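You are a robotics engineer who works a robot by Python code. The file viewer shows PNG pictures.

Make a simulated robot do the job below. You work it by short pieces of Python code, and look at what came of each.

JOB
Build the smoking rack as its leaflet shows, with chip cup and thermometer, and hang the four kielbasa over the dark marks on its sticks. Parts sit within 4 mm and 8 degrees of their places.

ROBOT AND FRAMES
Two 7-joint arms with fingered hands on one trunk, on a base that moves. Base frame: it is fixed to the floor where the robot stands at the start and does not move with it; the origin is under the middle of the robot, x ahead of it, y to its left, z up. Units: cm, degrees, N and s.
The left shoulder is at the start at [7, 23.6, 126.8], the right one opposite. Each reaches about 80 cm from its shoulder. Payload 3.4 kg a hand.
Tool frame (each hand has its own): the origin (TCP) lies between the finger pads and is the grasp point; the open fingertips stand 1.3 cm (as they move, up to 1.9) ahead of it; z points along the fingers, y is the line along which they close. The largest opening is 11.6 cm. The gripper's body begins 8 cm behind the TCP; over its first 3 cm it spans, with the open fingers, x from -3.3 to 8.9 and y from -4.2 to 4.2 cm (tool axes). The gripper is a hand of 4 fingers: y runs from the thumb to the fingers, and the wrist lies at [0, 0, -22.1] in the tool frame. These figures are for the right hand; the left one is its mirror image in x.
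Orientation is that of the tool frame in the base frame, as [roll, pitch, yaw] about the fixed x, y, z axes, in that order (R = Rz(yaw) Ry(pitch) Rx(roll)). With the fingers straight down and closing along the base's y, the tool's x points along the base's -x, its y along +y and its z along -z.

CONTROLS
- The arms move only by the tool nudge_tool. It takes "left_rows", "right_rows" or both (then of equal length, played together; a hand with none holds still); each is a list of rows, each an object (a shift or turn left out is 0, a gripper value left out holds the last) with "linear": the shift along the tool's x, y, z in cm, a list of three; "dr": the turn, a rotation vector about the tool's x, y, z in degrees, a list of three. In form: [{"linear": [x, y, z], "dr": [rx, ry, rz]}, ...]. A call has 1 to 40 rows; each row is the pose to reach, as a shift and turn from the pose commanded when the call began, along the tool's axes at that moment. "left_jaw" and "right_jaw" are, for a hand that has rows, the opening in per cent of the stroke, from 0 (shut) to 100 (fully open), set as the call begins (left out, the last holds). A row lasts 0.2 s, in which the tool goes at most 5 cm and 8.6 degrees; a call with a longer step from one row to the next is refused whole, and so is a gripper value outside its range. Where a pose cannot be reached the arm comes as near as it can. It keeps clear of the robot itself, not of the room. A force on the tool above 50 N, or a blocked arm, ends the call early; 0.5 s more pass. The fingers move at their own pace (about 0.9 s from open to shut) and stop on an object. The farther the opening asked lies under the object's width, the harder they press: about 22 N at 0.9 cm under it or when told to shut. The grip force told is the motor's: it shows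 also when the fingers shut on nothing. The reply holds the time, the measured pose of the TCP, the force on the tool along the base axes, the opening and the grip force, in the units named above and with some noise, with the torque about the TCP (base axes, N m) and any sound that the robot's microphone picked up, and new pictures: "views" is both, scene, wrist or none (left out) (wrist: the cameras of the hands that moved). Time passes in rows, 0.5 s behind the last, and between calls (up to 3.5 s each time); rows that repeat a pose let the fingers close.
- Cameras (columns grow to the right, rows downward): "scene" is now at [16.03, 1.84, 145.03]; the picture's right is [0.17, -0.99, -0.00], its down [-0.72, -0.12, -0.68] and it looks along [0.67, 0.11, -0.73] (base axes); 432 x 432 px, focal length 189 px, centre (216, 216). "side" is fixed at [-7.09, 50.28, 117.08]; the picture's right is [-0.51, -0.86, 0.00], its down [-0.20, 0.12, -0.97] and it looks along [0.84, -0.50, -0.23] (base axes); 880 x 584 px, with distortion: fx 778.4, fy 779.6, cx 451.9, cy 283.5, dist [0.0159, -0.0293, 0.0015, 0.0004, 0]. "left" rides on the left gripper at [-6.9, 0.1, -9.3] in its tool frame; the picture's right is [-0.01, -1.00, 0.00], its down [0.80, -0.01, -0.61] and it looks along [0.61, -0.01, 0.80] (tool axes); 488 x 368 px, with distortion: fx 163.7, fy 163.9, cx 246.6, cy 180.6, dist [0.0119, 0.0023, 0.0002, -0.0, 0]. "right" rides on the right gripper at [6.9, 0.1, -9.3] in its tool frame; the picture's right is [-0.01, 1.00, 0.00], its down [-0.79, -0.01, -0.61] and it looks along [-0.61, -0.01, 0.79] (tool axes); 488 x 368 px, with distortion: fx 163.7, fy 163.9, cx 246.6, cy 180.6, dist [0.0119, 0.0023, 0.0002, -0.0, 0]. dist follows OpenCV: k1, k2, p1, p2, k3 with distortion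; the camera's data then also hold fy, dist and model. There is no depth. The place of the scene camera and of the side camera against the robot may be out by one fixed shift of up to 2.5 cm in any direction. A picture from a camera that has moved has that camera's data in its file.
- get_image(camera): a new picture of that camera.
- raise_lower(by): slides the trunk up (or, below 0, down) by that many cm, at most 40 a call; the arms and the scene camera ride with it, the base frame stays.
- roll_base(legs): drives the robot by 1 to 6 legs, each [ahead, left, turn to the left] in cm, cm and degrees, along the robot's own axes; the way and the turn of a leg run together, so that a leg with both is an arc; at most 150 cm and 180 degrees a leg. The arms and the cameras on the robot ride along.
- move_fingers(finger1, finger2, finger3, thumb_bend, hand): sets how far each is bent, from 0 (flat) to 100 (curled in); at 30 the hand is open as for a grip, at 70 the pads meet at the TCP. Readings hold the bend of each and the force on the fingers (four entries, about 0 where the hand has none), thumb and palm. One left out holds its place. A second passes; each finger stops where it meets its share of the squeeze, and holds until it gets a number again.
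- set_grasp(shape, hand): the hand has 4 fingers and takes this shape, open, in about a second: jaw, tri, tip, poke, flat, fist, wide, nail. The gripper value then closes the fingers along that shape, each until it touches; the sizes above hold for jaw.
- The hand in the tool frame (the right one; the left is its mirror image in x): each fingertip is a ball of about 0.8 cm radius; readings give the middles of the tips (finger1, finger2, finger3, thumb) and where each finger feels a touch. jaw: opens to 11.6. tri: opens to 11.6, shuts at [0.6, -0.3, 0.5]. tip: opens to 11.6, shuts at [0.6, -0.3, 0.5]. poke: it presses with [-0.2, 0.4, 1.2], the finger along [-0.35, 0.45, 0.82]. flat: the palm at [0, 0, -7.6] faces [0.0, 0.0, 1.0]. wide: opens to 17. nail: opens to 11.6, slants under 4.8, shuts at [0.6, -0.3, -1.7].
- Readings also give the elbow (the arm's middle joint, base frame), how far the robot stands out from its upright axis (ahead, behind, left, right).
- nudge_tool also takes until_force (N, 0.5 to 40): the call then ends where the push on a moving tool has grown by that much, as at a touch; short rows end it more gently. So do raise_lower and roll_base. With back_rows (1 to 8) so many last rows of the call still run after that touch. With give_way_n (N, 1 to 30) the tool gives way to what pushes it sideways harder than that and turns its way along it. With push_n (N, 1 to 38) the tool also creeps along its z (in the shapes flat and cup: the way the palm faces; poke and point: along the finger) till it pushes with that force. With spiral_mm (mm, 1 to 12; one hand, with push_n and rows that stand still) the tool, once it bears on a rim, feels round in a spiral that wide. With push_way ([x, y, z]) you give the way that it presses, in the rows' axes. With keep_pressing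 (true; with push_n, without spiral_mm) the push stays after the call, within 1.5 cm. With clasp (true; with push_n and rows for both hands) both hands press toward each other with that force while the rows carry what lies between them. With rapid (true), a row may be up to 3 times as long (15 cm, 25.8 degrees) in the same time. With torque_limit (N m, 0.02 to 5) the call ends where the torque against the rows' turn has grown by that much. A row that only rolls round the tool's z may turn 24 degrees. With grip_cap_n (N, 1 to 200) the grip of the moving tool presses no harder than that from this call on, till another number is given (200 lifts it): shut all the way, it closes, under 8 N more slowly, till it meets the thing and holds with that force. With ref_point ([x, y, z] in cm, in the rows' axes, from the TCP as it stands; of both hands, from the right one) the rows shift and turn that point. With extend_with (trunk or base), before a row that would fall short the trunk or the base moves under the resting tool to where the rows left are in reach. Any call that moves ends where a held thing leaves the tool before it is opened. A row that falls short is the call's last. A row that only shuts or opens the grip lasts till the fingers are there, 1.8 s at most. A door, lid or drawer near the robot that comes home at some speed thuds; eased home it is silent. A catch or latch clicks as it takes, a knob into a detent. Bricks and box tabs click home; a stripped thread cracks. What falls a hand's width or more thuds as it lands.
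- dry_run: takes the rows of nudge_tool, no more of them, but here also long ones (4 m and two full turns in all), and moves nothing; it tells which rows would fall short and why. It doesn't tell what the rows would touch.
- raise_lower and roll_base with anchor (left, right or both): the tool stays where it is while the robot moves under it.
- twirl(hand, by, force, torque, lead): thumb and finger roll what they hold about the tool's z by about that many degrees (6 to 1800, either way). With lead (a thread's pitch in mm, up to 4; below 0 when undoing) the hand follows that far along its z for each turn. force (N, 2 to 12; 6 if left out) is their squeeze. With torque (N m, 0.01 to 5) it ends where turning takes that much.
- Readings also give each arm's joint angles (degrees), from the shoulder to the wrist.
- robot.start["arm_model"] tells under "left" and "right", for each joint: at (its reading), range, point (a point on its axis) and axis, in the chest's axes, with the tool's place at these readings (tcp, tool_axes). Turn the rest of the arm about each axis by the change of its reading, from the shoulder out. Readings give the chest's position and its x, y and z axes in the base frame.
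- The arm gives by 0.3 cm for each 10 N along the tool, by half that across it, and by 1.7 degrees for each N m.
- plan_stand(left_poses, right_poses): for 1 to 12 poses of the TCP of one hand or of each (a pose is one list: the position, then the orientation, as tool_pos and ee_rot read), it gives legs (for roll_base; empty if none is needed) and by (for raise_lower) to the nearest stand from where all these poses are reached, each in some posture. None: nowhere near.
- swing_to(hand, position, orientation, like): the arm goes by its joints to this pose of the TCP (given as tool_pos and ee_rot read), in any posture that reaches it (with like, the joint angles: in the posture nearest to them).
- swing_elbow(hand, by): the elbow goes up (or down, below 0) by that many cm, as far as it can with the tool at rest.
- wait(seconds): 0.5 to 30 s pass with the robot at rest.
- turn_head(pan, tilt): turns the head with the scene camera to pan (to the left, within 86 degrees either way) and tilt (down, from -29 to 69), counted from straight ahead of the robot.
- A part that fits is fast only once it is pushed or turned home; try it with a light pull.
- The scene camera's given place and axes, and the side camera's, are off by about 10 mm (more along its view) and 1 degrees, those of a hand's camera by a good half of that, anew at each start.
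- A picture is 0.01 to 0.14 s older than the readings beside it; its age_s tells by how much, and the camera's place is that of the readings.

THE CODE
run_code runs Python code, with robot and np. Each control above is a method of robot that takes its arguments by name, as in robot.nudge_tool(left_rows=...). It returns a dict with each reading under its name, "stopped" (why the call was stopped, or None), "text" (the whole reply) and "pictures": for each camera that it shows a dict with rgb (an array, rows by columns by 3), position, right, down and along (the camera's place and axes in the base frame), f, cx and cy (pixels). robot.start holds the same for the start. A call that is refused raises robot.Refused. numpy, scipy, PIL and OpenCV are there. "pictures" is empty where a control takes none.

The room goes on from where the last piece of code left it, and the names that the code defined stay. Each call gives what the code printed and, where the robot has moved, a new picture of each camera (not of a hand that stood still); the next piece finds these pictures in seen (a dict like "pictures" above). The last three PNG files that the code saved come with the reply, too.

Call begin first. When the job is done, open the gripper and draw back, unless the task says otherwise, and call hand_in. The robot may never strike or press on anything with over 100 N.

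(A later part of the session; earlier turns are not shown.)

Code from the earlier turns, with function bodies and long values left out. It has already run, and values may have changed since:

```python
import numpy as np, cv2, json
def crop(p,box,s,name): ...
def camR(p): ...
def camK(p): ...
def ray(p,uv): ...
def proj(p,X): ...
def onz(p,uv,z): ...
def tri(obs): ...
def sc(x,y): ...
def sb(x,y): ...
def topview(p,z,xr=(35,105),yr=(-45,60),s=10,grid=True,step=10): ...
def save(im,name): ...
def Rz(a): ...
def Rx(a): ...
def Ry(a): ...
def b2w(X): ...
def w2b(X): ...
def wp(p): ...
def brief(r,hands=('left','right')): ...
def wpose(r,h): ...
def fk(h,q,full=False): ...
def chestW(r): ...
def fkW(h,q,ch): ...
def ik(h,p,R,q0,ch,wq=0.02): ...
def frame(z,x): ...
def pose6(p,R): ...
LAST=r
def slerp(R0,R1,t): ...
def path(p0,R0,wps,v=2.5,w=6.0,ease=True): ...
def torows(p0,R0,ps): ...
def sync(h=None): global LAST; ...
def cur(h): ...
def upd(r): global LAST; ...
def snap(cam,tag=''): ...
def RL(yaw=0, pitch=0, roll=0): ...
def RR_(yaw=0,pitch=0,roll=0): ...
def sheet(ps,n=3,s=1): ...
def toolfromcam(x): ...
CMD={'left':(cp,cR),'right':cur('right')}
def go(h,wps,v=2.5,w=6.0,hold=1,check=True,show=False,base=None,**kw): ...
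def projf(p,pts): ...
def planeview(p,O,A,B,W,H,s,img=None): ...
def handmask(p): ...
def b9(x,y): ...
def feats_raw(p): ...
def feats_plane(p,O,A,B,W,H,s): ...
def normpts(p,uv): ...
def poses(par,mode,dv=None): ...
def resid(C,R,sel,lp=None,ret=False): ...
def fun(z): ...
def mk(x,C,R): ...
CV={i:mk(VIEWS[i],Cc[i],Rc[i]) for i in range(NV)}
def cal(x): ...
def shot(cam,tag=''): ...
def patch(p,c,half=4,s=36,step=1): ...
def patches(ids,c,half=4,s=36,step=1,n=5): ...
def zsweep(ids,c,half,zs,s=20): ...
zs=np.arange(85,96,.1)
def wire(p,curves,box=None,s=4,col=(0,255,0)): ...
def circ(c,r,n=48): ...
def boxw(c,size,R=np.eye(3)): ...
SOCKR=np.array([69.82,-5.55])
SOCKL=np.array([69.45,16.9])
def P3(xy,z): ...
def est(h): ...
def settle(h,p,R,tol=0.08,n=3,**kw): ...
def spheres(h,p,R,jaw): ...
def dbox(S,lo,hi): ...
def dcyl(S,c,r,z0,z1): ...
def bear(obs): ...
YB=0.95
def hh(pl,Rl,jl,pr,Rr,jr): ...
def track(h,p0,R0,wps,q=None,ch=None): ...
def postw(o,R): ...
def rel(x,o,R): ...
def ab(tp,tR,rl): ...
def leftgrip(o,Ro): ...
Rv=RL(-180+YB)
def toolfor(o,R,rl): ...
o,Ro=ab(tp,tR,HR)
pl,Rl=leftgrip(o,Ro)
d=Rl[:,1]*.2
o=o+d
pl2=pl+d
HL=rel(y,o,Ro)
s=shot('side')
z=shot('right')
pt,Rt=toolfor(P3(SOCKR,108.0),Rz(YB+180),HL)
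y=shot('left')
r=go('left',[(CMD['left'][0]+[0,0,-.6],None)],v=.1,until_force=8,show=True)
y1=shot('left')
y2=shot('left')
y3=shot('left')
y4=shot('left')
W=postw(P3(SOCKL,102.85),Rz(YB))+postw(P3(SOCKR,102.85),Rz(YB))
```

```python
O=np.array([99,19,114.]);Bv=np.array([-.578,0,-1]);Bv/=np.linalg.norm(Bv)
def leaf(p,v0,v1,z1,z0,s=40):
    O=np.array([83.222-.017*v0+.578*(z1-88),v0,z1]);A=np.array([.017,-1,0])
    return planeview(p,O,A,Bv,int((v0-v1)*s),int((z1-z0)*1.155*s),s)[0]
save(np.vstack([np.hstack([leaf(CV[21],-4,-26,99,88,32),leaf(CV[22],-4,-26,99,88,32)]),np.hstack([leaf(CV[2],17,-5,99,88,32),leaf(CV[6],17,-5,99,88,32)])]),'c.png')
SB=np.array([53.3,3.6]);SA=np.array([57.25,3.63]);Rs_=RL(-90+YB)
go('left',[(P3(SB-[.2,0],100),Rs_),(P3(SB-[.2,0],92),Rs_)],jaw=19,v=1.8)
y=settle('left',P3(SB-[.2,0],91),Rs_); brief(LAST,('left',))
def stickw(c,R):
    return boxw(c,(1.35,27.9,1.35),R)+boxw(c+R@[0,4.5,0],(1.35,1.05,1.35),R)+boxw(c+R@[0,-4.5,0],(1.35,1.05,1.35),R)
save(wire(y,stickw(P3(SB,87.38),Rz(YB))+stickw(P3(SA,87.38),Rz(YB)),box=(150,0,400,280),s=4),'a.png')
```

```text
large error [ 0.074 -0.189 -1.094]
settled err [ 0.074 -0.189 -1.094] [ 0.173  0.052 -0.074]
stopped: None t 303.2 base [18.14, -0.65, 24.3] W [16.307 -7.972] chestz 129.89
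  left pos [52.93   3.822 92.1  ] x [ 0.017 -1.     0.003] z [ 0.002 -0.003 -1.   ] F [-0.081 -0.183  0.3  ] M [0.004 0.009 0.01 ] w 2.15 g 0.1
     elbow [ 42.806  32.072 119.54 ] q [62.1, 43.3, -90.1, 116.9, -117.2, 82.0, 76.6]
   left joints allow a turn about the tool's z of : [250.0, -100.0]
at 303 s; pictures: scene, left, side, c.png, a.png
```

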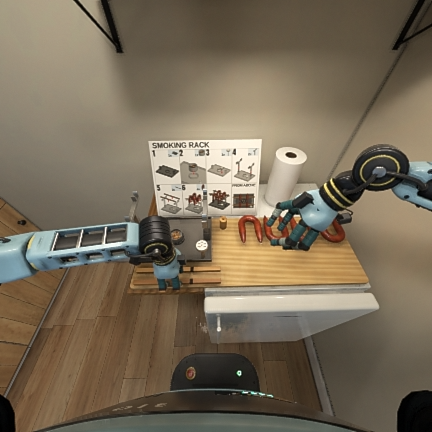

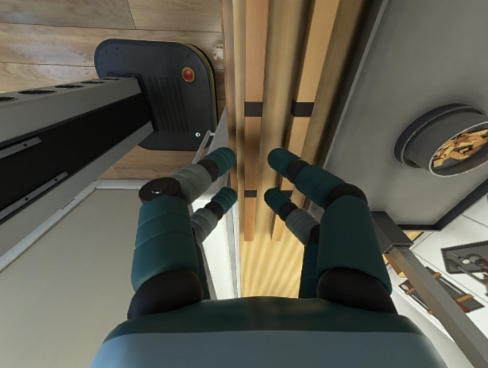

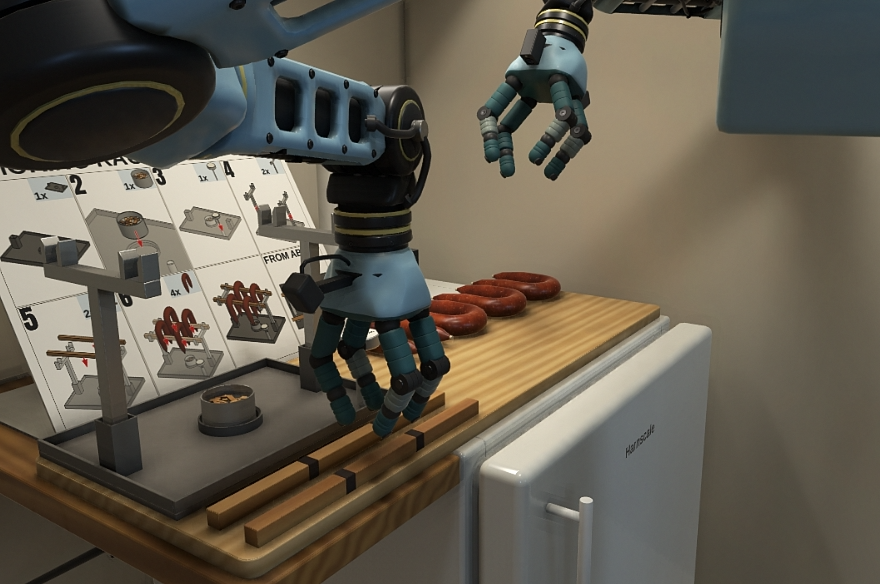

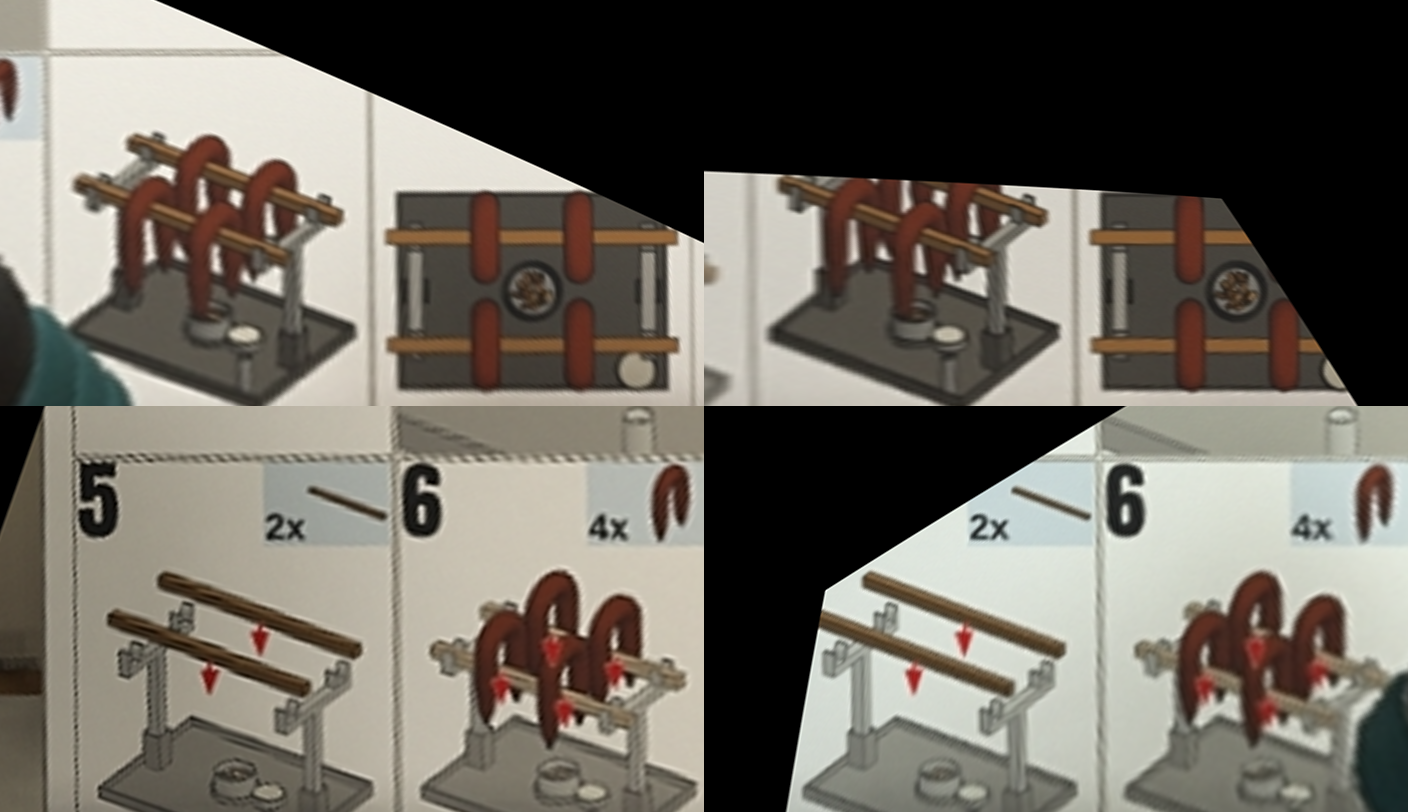

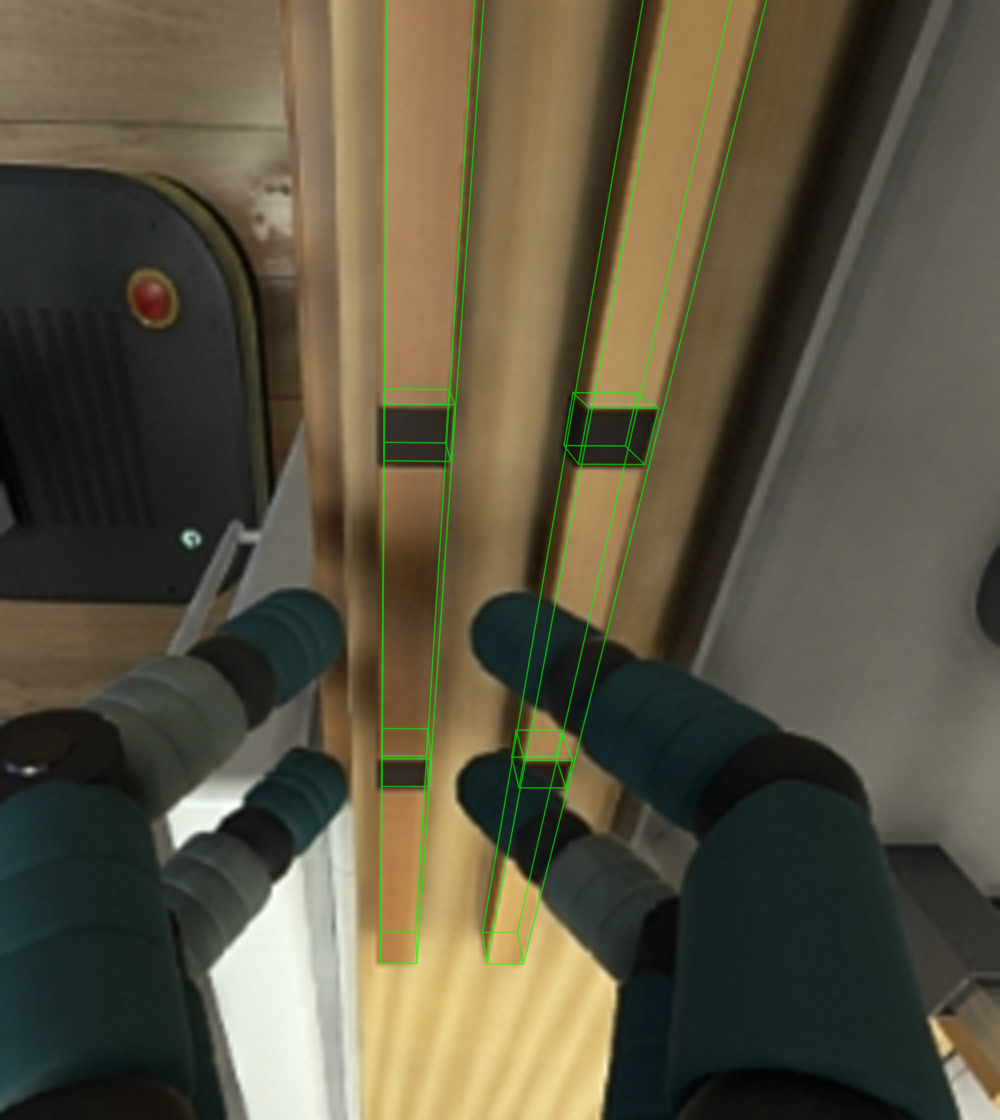

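```python
go('left',[(CMD['left'][0]+[0.08,-.17,-2.2],None)],v=.8)
y=settle('left',P3(SB-[.2,0],89.8),Rs_)
r=go('left',[(CMD['left'][0]+[0,0,-2.0],None)],v=.2,until_force=2,show=True)
assert cur('left')[0][2]<88.3
r=go('left',[(CMD['left'][0]+[0.1,0,0.03],None)],hold=7,jaw=0,grip_cap_n=14,show=True); print(r['left_finger forces'],r['left_fingertips'])
yg=shot('left')
r=go('left',[(CMD['left'][0]+[0,0,3],None)],v=.5,hold=2,show=True)
y=shot('left'); HS=rel(yg,P3(SB,87.38),Rz(YB)); print(HS)
save(np.hstack([wire(q,stickw(*ab(q['tp'],q['tR'],HS)),box=(180,0,330,280),s=4) for q in (yg,y)]),'a.png')
save(wire(shot('side'),stickw(*ab(y['tp'],y['tR'],HS)),s=4),'b.png')
```

```text
settled err [-0.071 -0.031  0.048] [ 0.202  0.058 -0.06 ]
stopped: stopped in row 11 (left hand): the force on the tool changed by as much as was asked; the commanded pose now lies on the row's line, as far along as the tool got t 307.1 base [18.14, -0.65, 24.3] W [16.307 -7.972] chestz 129.89
  left pos [53.179  3.47  87.91 ] x [ 0.017 -1.     0.003] z [ 0.004 -0.003 -1.   ] F [-0.141  1.158  0.6  ] M [-0.008 -0.018  0.01 ] w 2.15 g 0.1
     elbow [ 42.57   31.028 117.94 ] q [58.4, 40.8, -92.4, 111.2, -121.5, 77.7, 75.5]
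   left_touch : [None, None, [1.71, -1.95, 1.42], [-2.13, -2.02, 1.42]]
   left joints allow a turn about the tool's z of : [260.0, -130.0]
   stopped in row 11 (left hand) : the force on the tool changed by as much as was asked; the commanded pose now lies on the row's line, as far along as the tool got
stopped: None t 308.7 base [18.14, -0.65, 24.3] W [16.307 -7.972] chestz 129.89
  left pos [53.296  3.462 87.98 ] x [ 0.017 -1.     0.003] z [ 0.004 -0.003 -1.   ] F [ 0.071 -0.579  0.3  ] M [-0.035 -0.028 -0.01 ] w 1.19 g 13.8
     elbow [ 42.57   31.028 117.94 ] q [58.5, 40.9, -92.3, 111.1, -121.2, 77.7, 75.2]
   left_mean force : [-0.13, -0.33, 0.26]
   left_touch : [[-1.89, 0.77, 0.37], [1.83, 0.74, 0.44], [1.91, -0.66, 0.45], [-1.77, -0.74, 0.43]]
   right_mean force : [0.06, -0.19, 0.27]
   left joints allow a turn about the tool's z of : [260.0, -130.0]
[12.7, 12.8, 12.8, 0.0, 12.7, 0.1] [[-1.94, 1.13, 0.4], [1.88, 1.13, 0.42], [1.92, -1.22, 0.43], [-1.85, -1.19, 0.41]]
stopped: None t 310.5 base [18.14, -0.65, 24.3] W [16.307 -7.972] chestz 129.89
  left pos [53.271  3.506 91.05 ] x [ 0.017 -1.     0.003] z [ 0.004 -0.003 -1.   ] F [-0.67 -0.03  0.1 ] M [-0.025 -0.032 -0.01 ] w 1.19 g 13.9
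     elbow [ 42.759  31.524 119.03 ] q [60.8, 42.2, -90.2, 114.8, -118.5, 81.2, 76.0]
   left_mean force : [-0.32, -0.18, 0.02]
   left_touch : [[-1.91, 0.66, 0.42], [1.89, 0.64, 0.45], [1.84, -0.69, 0.42], [-1.87, -0.65, 0.39]]
   right_mean force : [0.15, -0.19, -0.32]
   left joints allow a turn about the tool's z of : [250.0, -130.0]
(array([-0.119,  0.014,  0.649]), array([[ 0.002, -1.   ,  0.003],
       [-1.   , -0.002, -0.001],
       [ 0.001, -0.003, -1.   ]]))
at 310 s; pictures: scene, left, side, a.png, b.png
```

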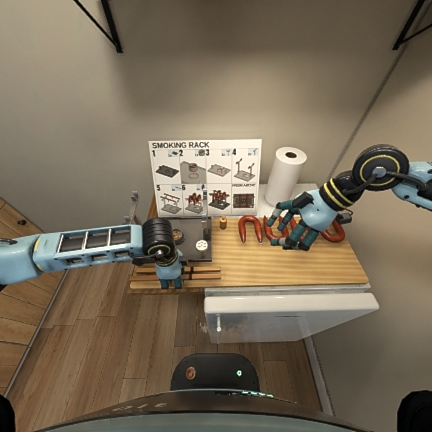

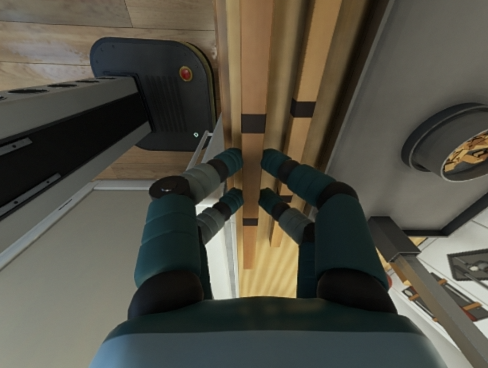

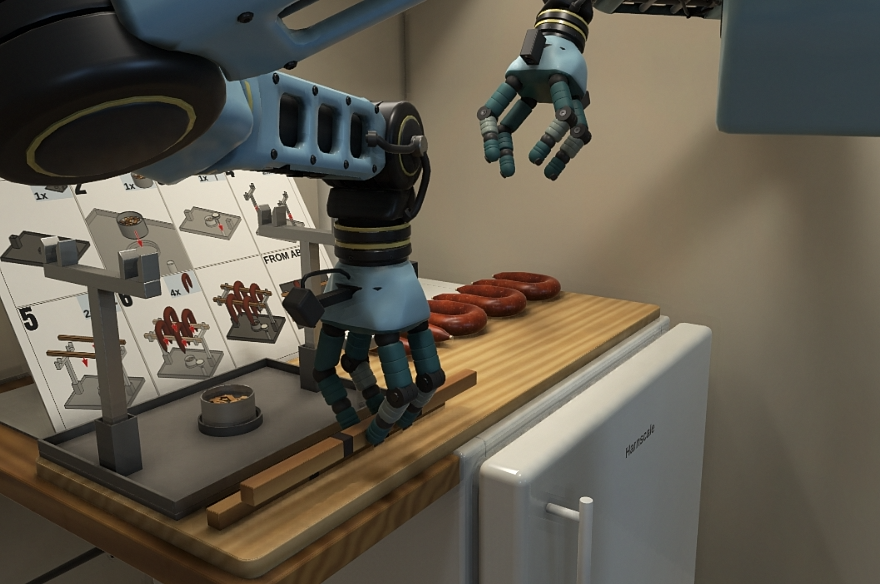

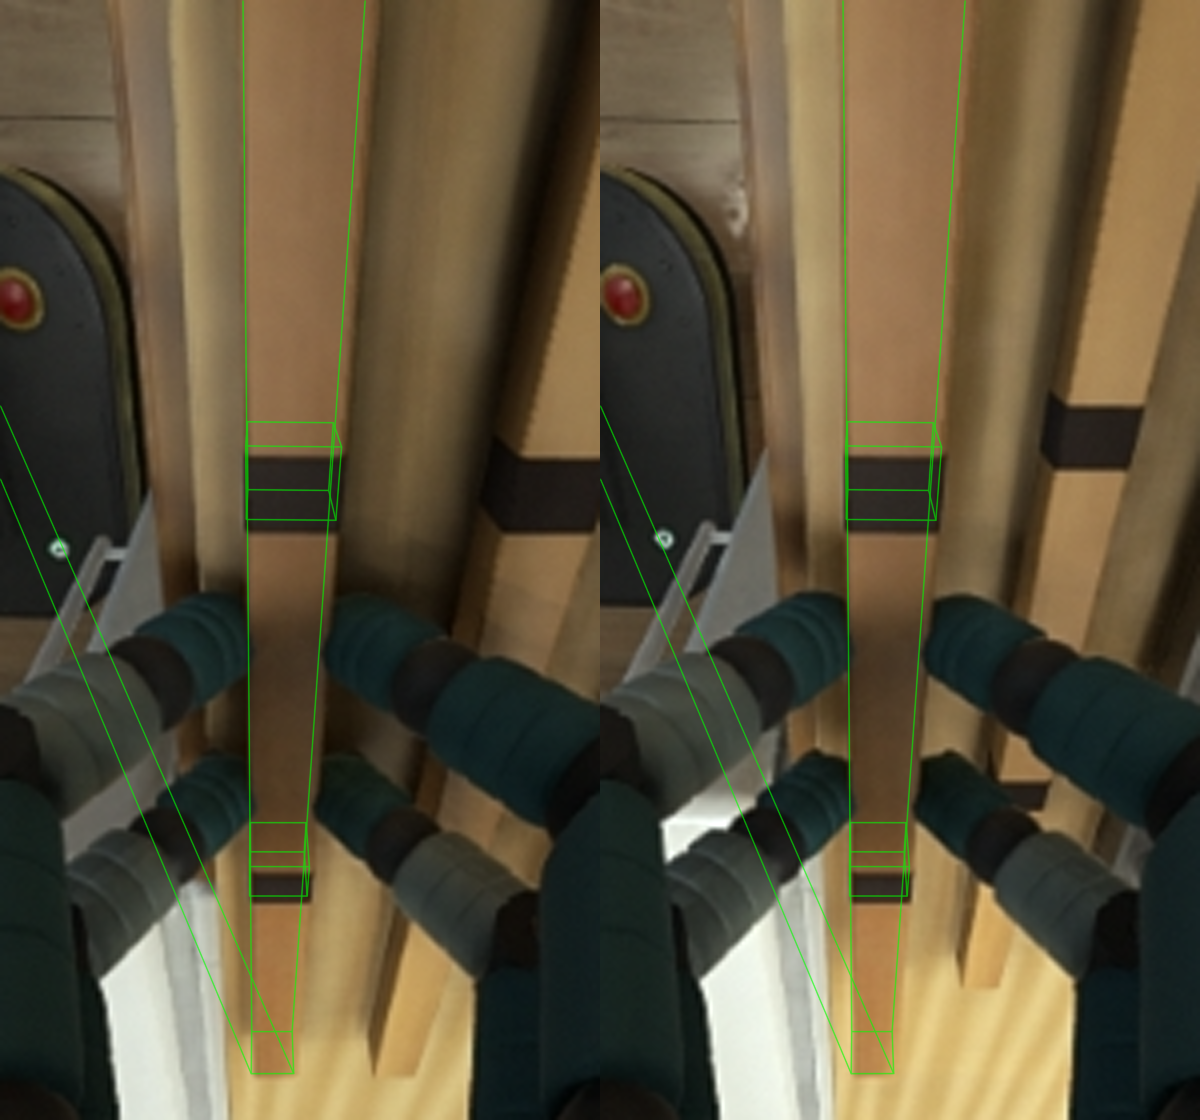

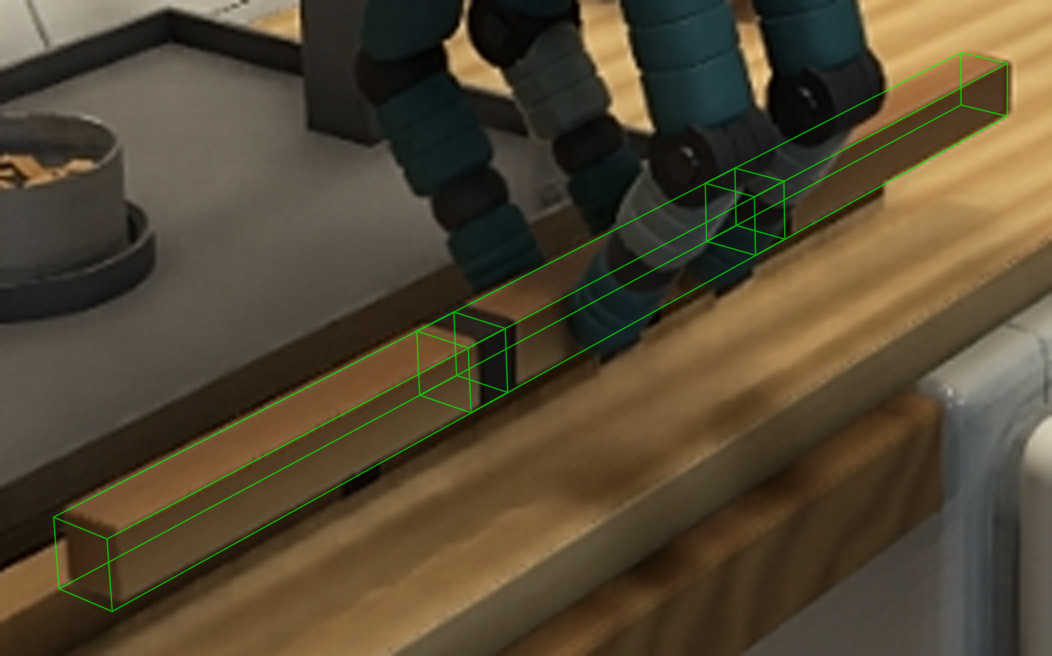

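```python
HS=(np.array([0.02,0.0,0.6]),HS[1])
def stickw(c,R):
    W=boxw(c,(1.38,27.7,1.38),R)+boxw(c+R@[0,4.47,0],(1.38,1.05,1.38),R)+boxw(c+R@[0,-4.47,0],(1.38,1.05,1.38),R)
    return [np.linspace(a[0],a[1],12) for a in W]
FAR=np.array([74.78,5.77]);NEAR=np.array([64.58,5.59]);YS=1.1
pt,Rt=toolfor(P3(FAR,107.3),Rz(YS),HS)
go('left',[((53.3,5.5,100),None),((54,5.7,111),Rt),((pt[0],pt[1],111),Rt),(pt,Rt)],v=1.8)
y=settle('left',pt,Rt); brief(LAST,('left',))
go('right',[((66,-20,107),Rx(40)@RR_(90))],jaw=100)
z=shot('right');s=shot('side')
PW=postw(P3((69.45,16.9),102.85),Rz(YB))+postw(P3((69.91,-5.55),102.85),Rz(YB))
W=stickw(*ab(y['tp'],y['tR'],HS))
save(wire(s,W+PW,box=(0,160,380,310),s=4),'b.png');save(np.hstack([wire(y,W+PW,box=(170,0,370,280),s=4),wire(z,W+PW,box=(120,20,320,300),s=4)]),'a.png')
```

```text
settled err [ 0.041  0.04  -0.104] [-0.127 -0.097  0.128]
stopped: None t 317.6 base [18.14, -0.65, 24.3] W [16.307 -7.972] chestz 129.63
  left pos [ 74.73   5.85 108.03] x [ 0.019 -1.     0.002] z [ 0.    -0.002 -1.   ] F [ 0.254  0.325 -0.3  ] M [0.017 0.014 0.   ] w 1.18 g 13.8
     elbow [ 49.762  23.283 127.62 ] q [83.8, 22.7, -77.8, 64.5, -99.5, 96.1, 41.9]
   left_touch : [[-1.94, 0.67, 0.4], [1.91, 0.73, 0.37], [1.94, -0.76, 0.39], [-1.8, -0.66, 0.41]]
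   left joints allow a turn about the tool's z of : [210.0, -130.0]
at 320 s; pictures: scene, right, left, side, b.png, a.png
```

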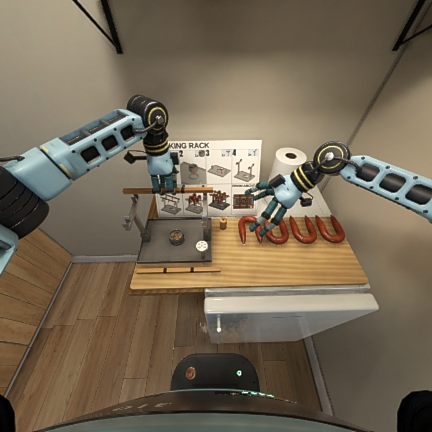

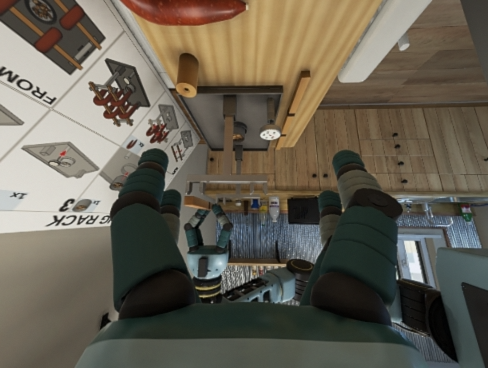

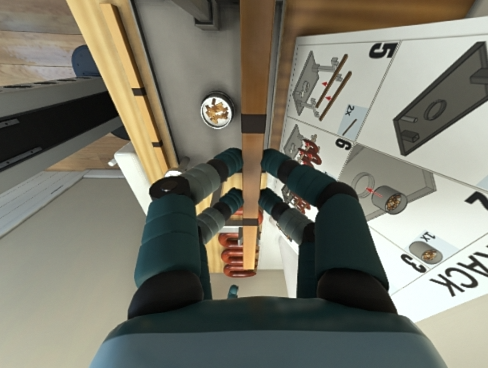

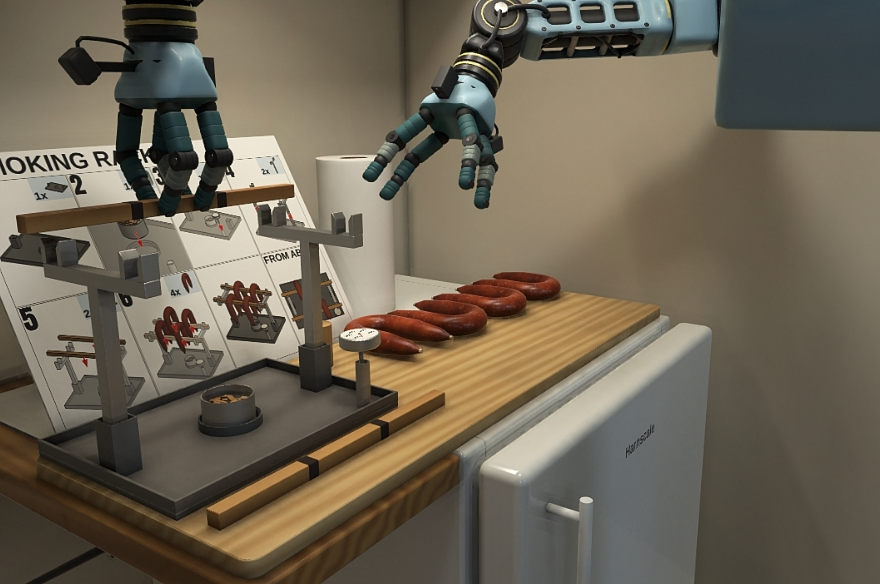

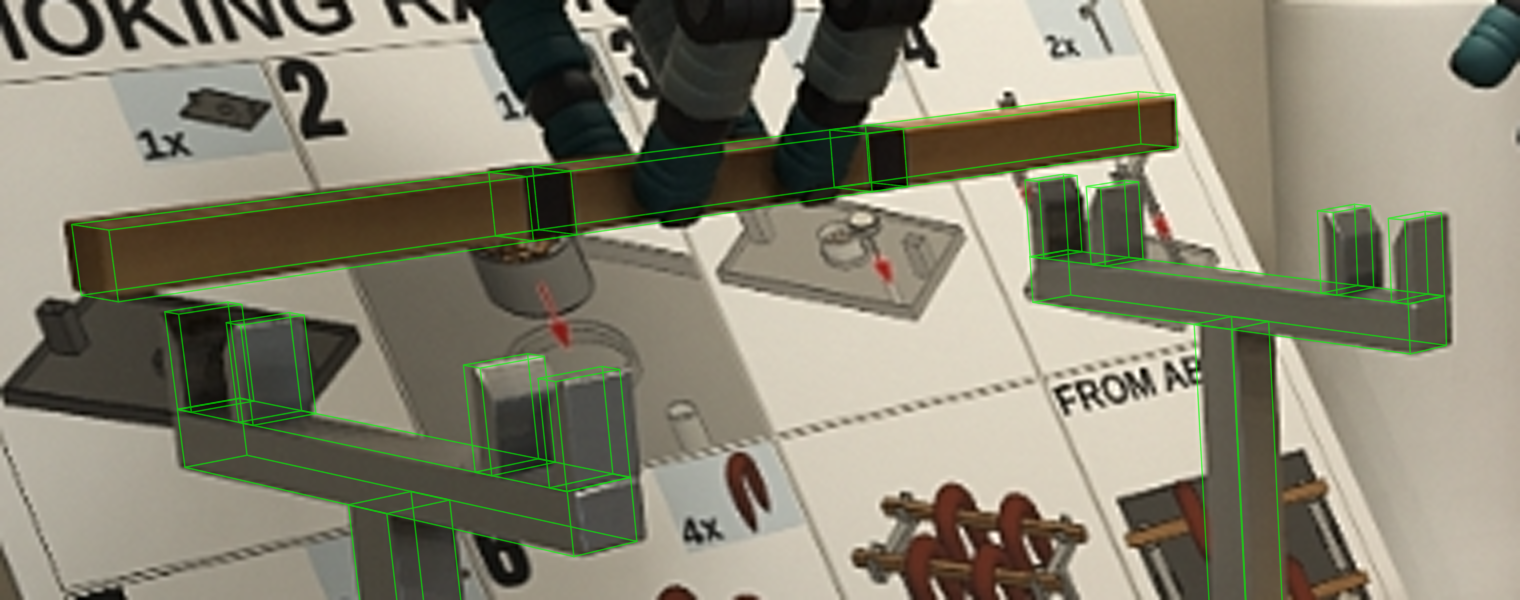

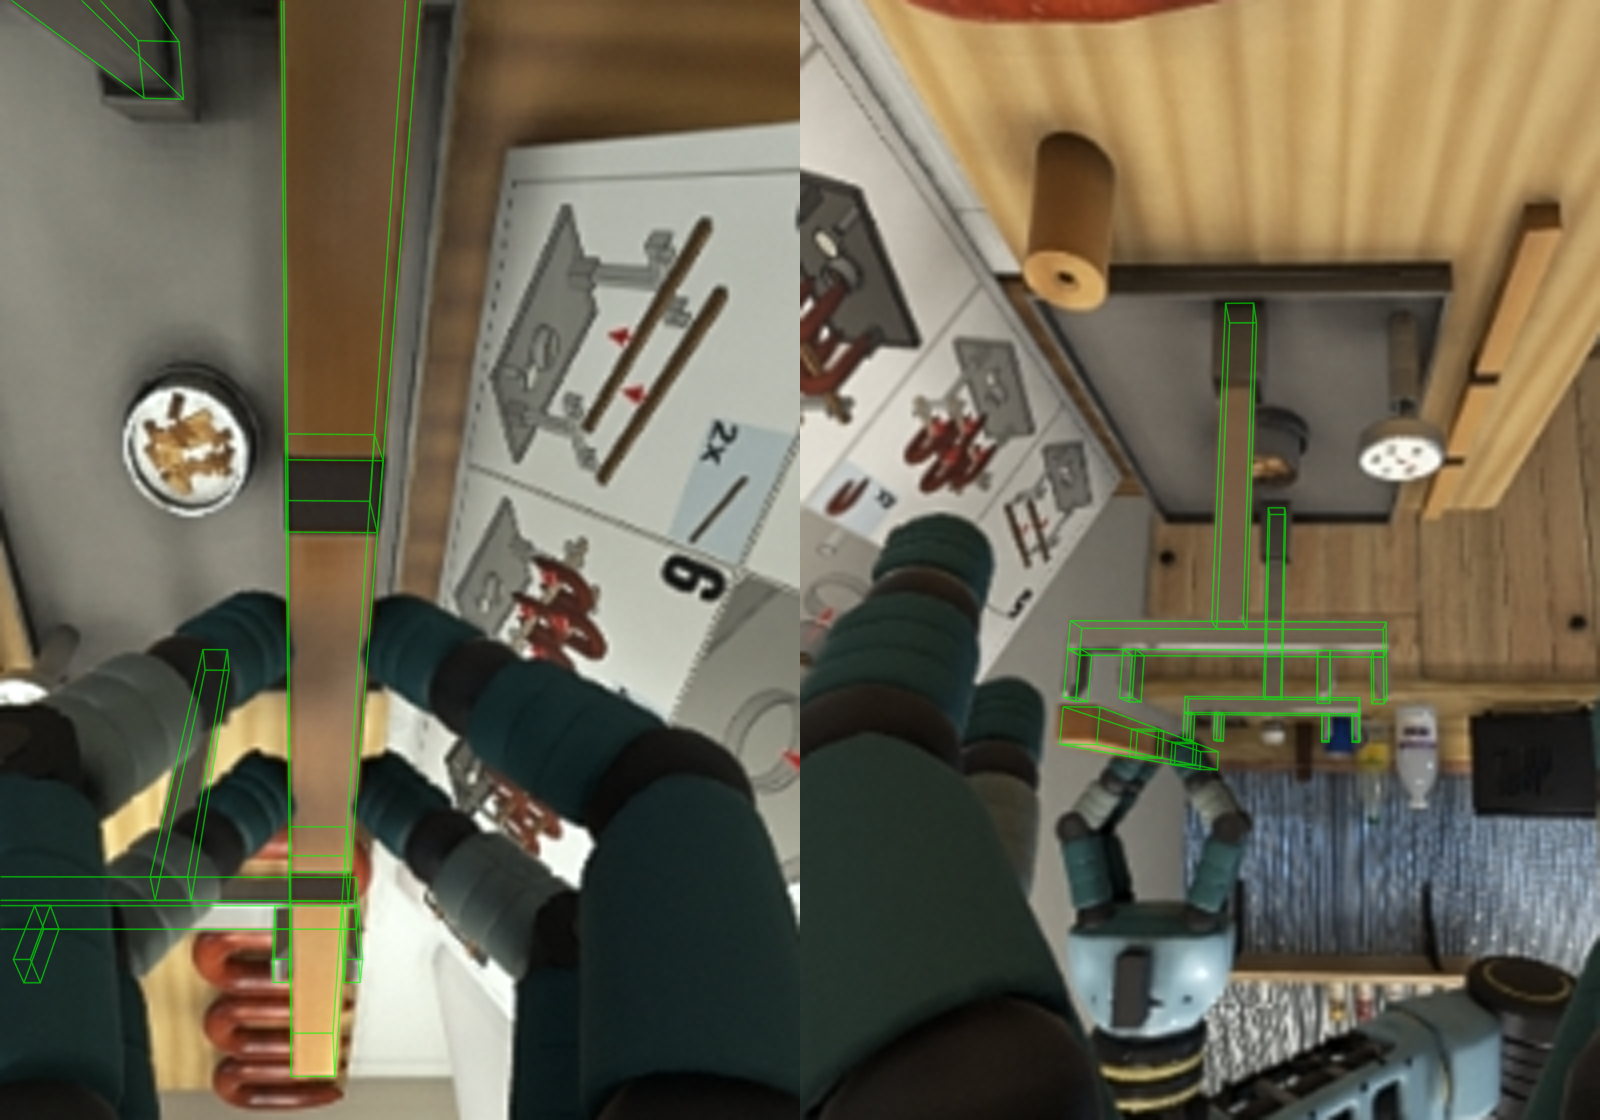

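```python
r=go('left',[(CMD['left'][0]+[0.03,0,-3.2],None)],v=.2,until_force=2.5,show=True)
y=shot('left'); c_,R_=ab(y['tp'],y['tR'],HS); print(c_,R_)
W=stickw(c_,R_)
save(wire(shot('side'),W,box=(0,160,380,310),s=4),'b.png')
```

```text
stopped: stopped in row 17 (left hand): the force on the tool changed by as much as was asked; the commanded pose now lies on the row's line, as far along as the tool got t 323.7 base [18.14, -0.65, 24.3] W [16.307 -7.972] chestz 130.11
  left pos [ 74.732   5.806 105.19 ] x [ 0.017 -1.     0.002] z [ 0.    -0.002 -1.   ] F [ 0.396  0.152 -0.9  ] M [-0.015  0.04  -0.02 ] w 1.17 g 13.9
     elbow [ 49.683  23.646 126.42 ] q [80.9, 22.8, -79.0, 64.2, -100.8, 92.7, 41.4]
   left_touch : [[-1.91, 0.77, 0.38], [1.87, 0.69, 0.38], [1.88, -0.79, 0.38], [-1.87, -0.65, 0.37]]
   left joints allow a turn about the tool's z of : [210.0, -130.0]
   stopped in row 17 (left hand) : the force on the tool changed by as much as was asked; the commanded pose now lies on the row's line, as far along as the tool got
[ 74.832   5.842 104.592] [[ 1.    -0.016  0.002]
 [ 0.016  1.    -0.001]
 [-0.002  0.001  1.   ]]
at 324 s; pictures: scene, left, side, b.png
```

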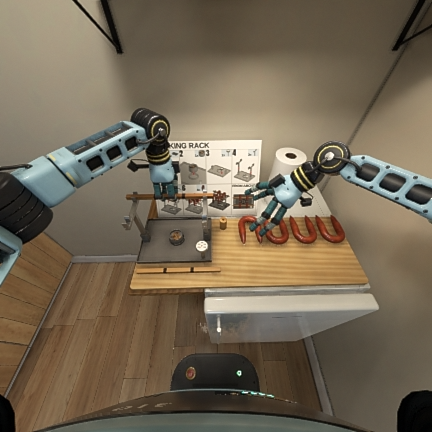

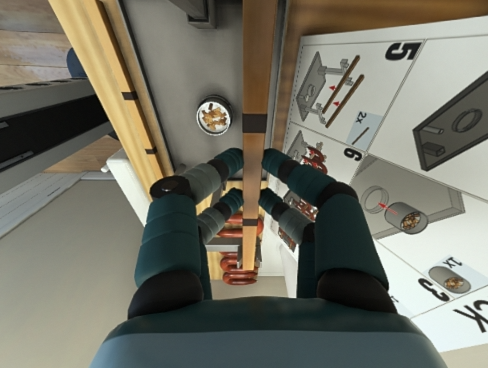

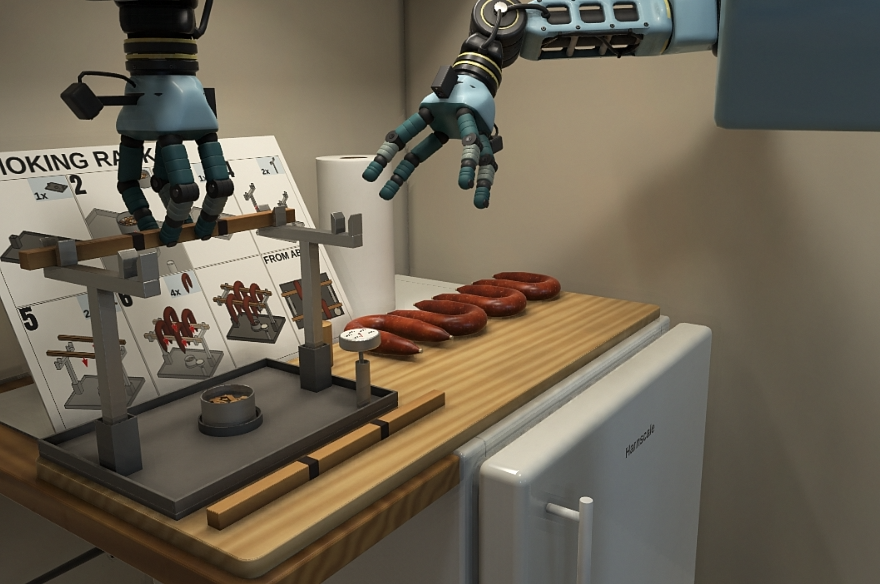

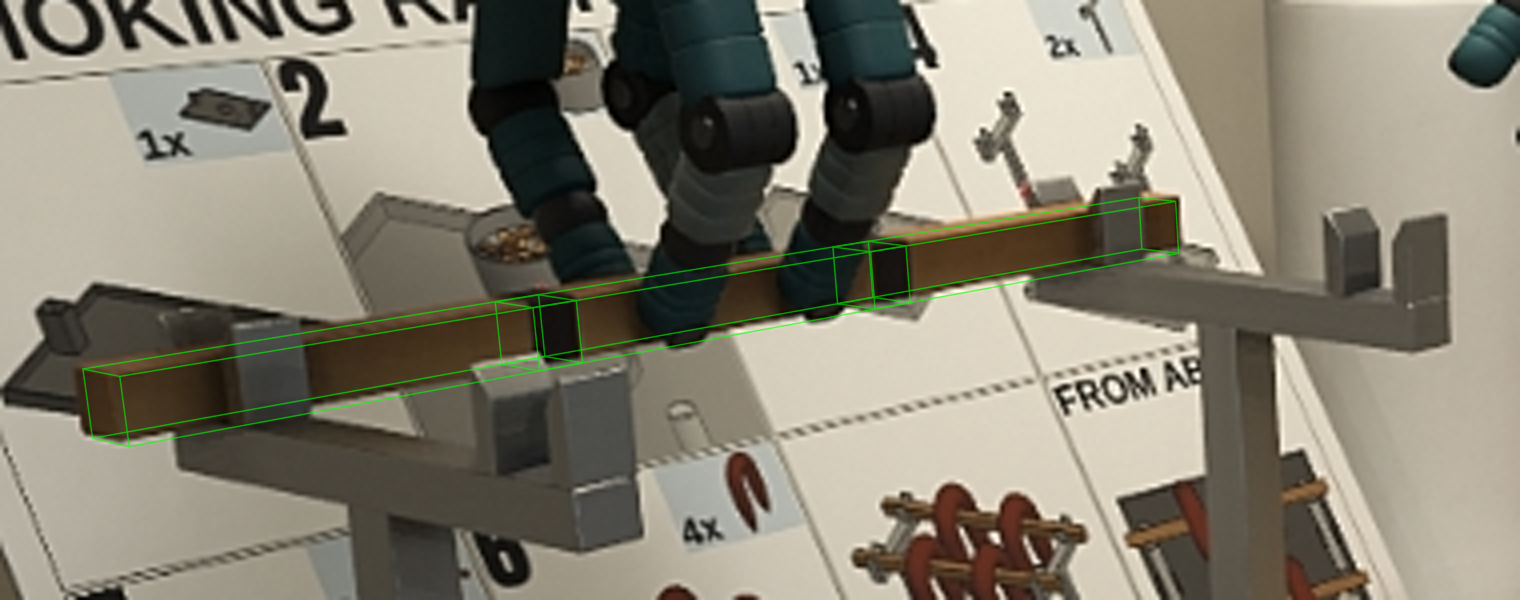

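```python
go('left',[(None,None)],hold=4,jaw=26)
go('left',[(CMD['left'][0]+[0,0,5],None)],v=1,hold=0)
go('right',[((56,-24,110),Rx(30)@RR_(90))])
D=np.array([53.26,3.56])
go('left',[((53.5,4,111),Rs_),(P3(D,100),Rs_),(P3(D,91),Rs_)],jaw=85,v=2)
y=settle('left',P3(D,90.3),Rs_); brief(LAST,('left',)); print(LAST['left_fingertips'])
tips=np.array(LAST['left_fingertips'])@y['tR'].T+y['tp']; print(tips)
W=stickw(P3(SA,87.38),Rz(YB))+[np.linspace([60.2,-7,88.3],[59.8+.0,17,88.3],20)]+[circ([t[0],t[1],88.1],.8) for t in tips]
save(wire(y,W,box=(150,0,420,280),s=4),'a.png')
save(topview(y,88.3,xr=(54,64),yr=(0,16),s=60,step=1),'b.png')
```

```text
settled err [ 0.038 -0.059 -0.042] [ 0.065 -0.04  -0.057]
stopped: None t 335.0 base [18.14, -0.65, 24.3] W [16.307 -7.972] chestz 130.05
  left pos [53.159  3.621 90.31 ] x [ 0.017 -1.     0.002] z [ 0.    -0.002 -1.   ] F [-0.508 -0.649 -0.5  ] M [-0.01   0.026 -0.03 ] w 9.89 g 0.0
     elbow [ 42.659  31.546 118.92 ] q [60.3, 41.8, -91.1, 113.7, -119.1, 80.1, 75.8]
   left joints allow a turn about the tool's z of : [260.0, -130.0]
[[-1.89, 5.73, 0.51], [1.85, 5.73, 0.49], [1.95, -5.8, 0.48], [-1.88, -5.72, 0.5]]
[[47.459  5.407 89.834]
 [47.525  1.668 89.858]
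 [59.055  1.771 89.86 ]
 [58.908  5.599 89.835]]
at 335 s; pictures: scene, right, left, side, a.png, b.png
```

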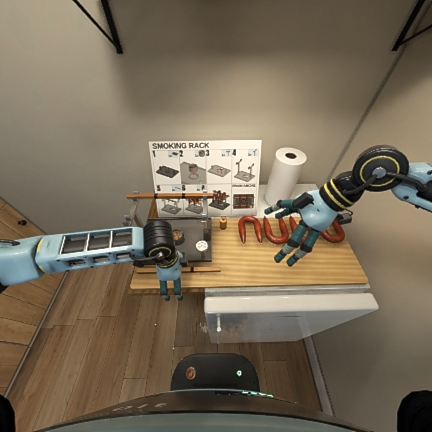

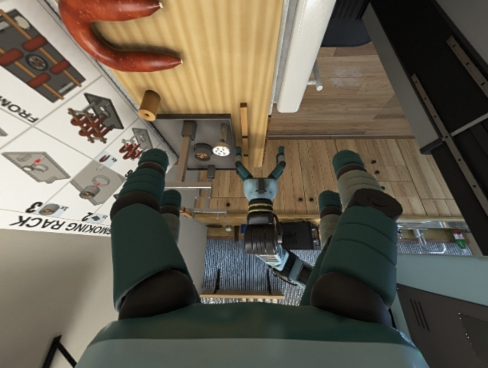

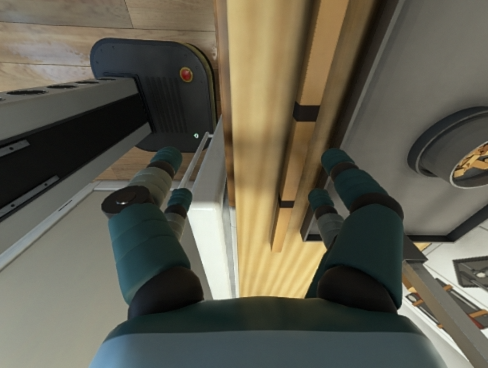

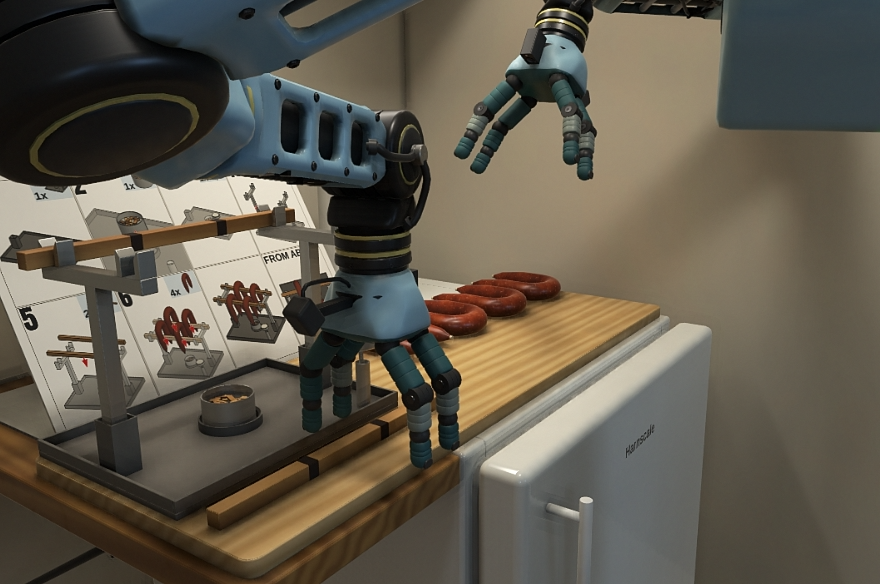

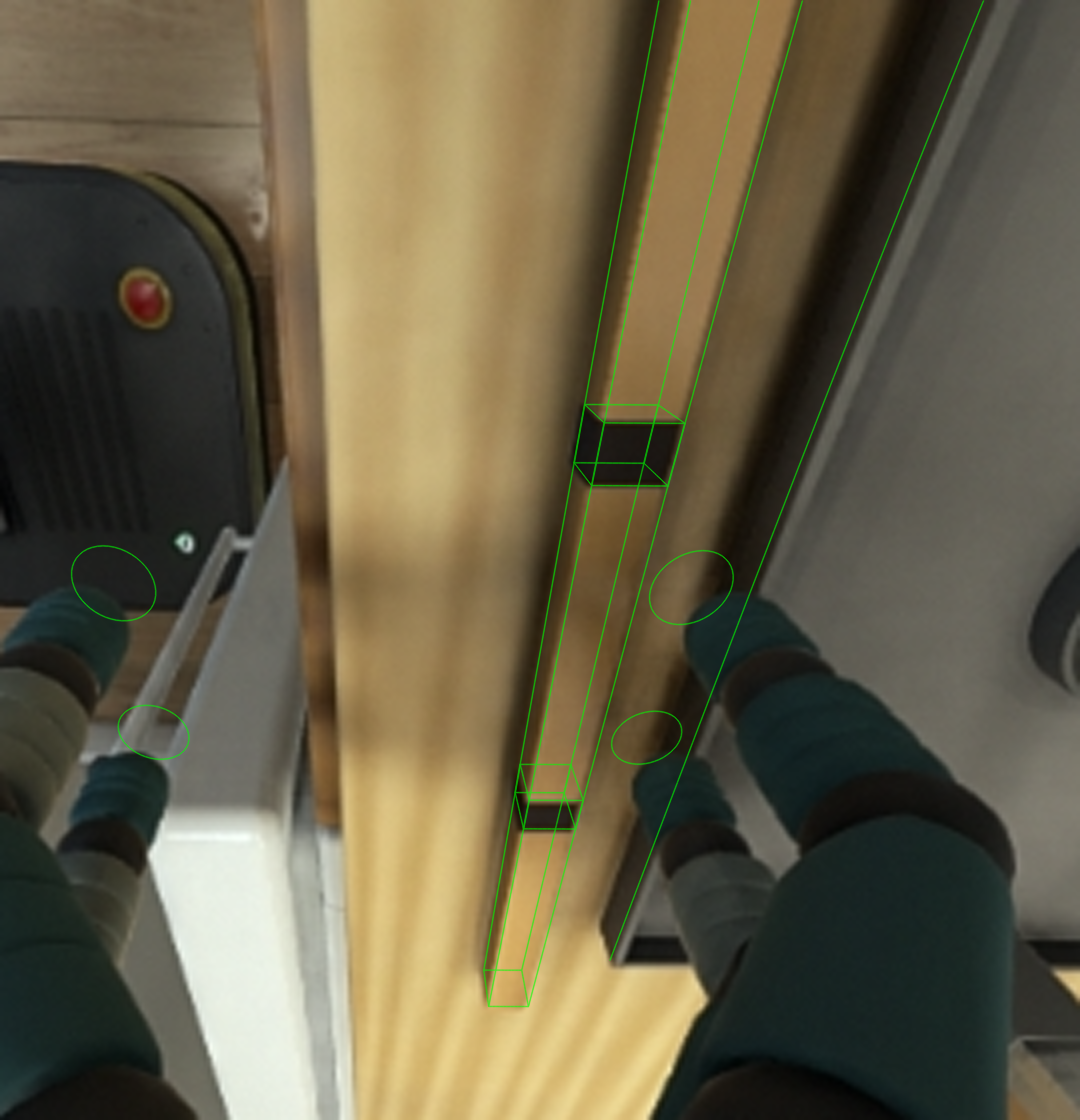

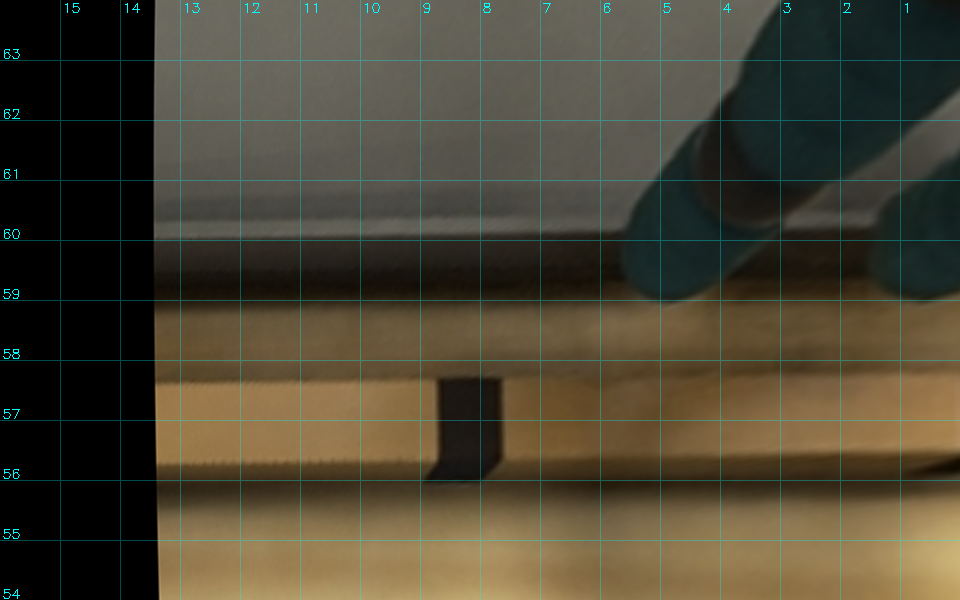

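```python
r=go('left',[(CMD['left'][0]+[0,0,-2.2],None)],v=.2,until_force=2,show=True)
assert cur('left')[0][2]<88.4
r=go('left',[(CMD['left'][0]+[-2.1,-0.035,0],None)],v=.2,until_force=3,show=True)
go('left',[(CMD['left'][0]+[.3,0,.3],None),(CMD['left'][0]+[.3,0,3],None)],v=.6,hold=0)
go('left',[((55.3,3.6,91.5),Rs_)],v=1.2,jaw=26)
y=shot('left')
save(wire(y,stickw(P3((55.35,3.6),87.38),Rz(YB)),box=(150,0,420,280),s=4),'a.png')
save(topview(y,88.07,xr=(51,61),yr=(-12,16),s=50,step=1),'b.png')
```

```text
stopped: None t 337.8 base [18.14, -0.65, 24.3] W [16.307 -7.972] chestz 130.05
  left pos [53.341  3.442 88.18 ] x [ 0.017 -1.     0.002] z [ 0.    -0.002 -1.   ] F [0.051 0.853 0.5  ] M [-0.001  0.022  0.01 ] w 9.89 g 0.0
     elbow [ 42.447  31.389 118.26 ] q [58.3, 40.7, -92.3, 110.6, -121.2, 77.6, 75.0]
   left joints allow a turn about the tool's z of : [260.0, -130.0]
stopped: None t 340.4 base [18.14, -0.65, 24.3] W [16.307 -7.972] chestz 130.05
  left pos [51.117  3.337 88.01 ] x [ 0.017 -1.     0.002] z [ 0.002 -0.002 -1.   ] F [ 0.02  -0.447  0.2  ] M [ 0.022  0.001 -0.01 ] w 9.89 g 0.2
     elbow [ 41.975  31.731 118.05 ] q [57.1, 41.9, -93.2, 114.9, -123.6, 78.3, 78.4]
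   left joints allow a turn about the tool's z of : [260.0, -130.0]
at 344 s; pictures: scene, left, side, a.png, b.png
```

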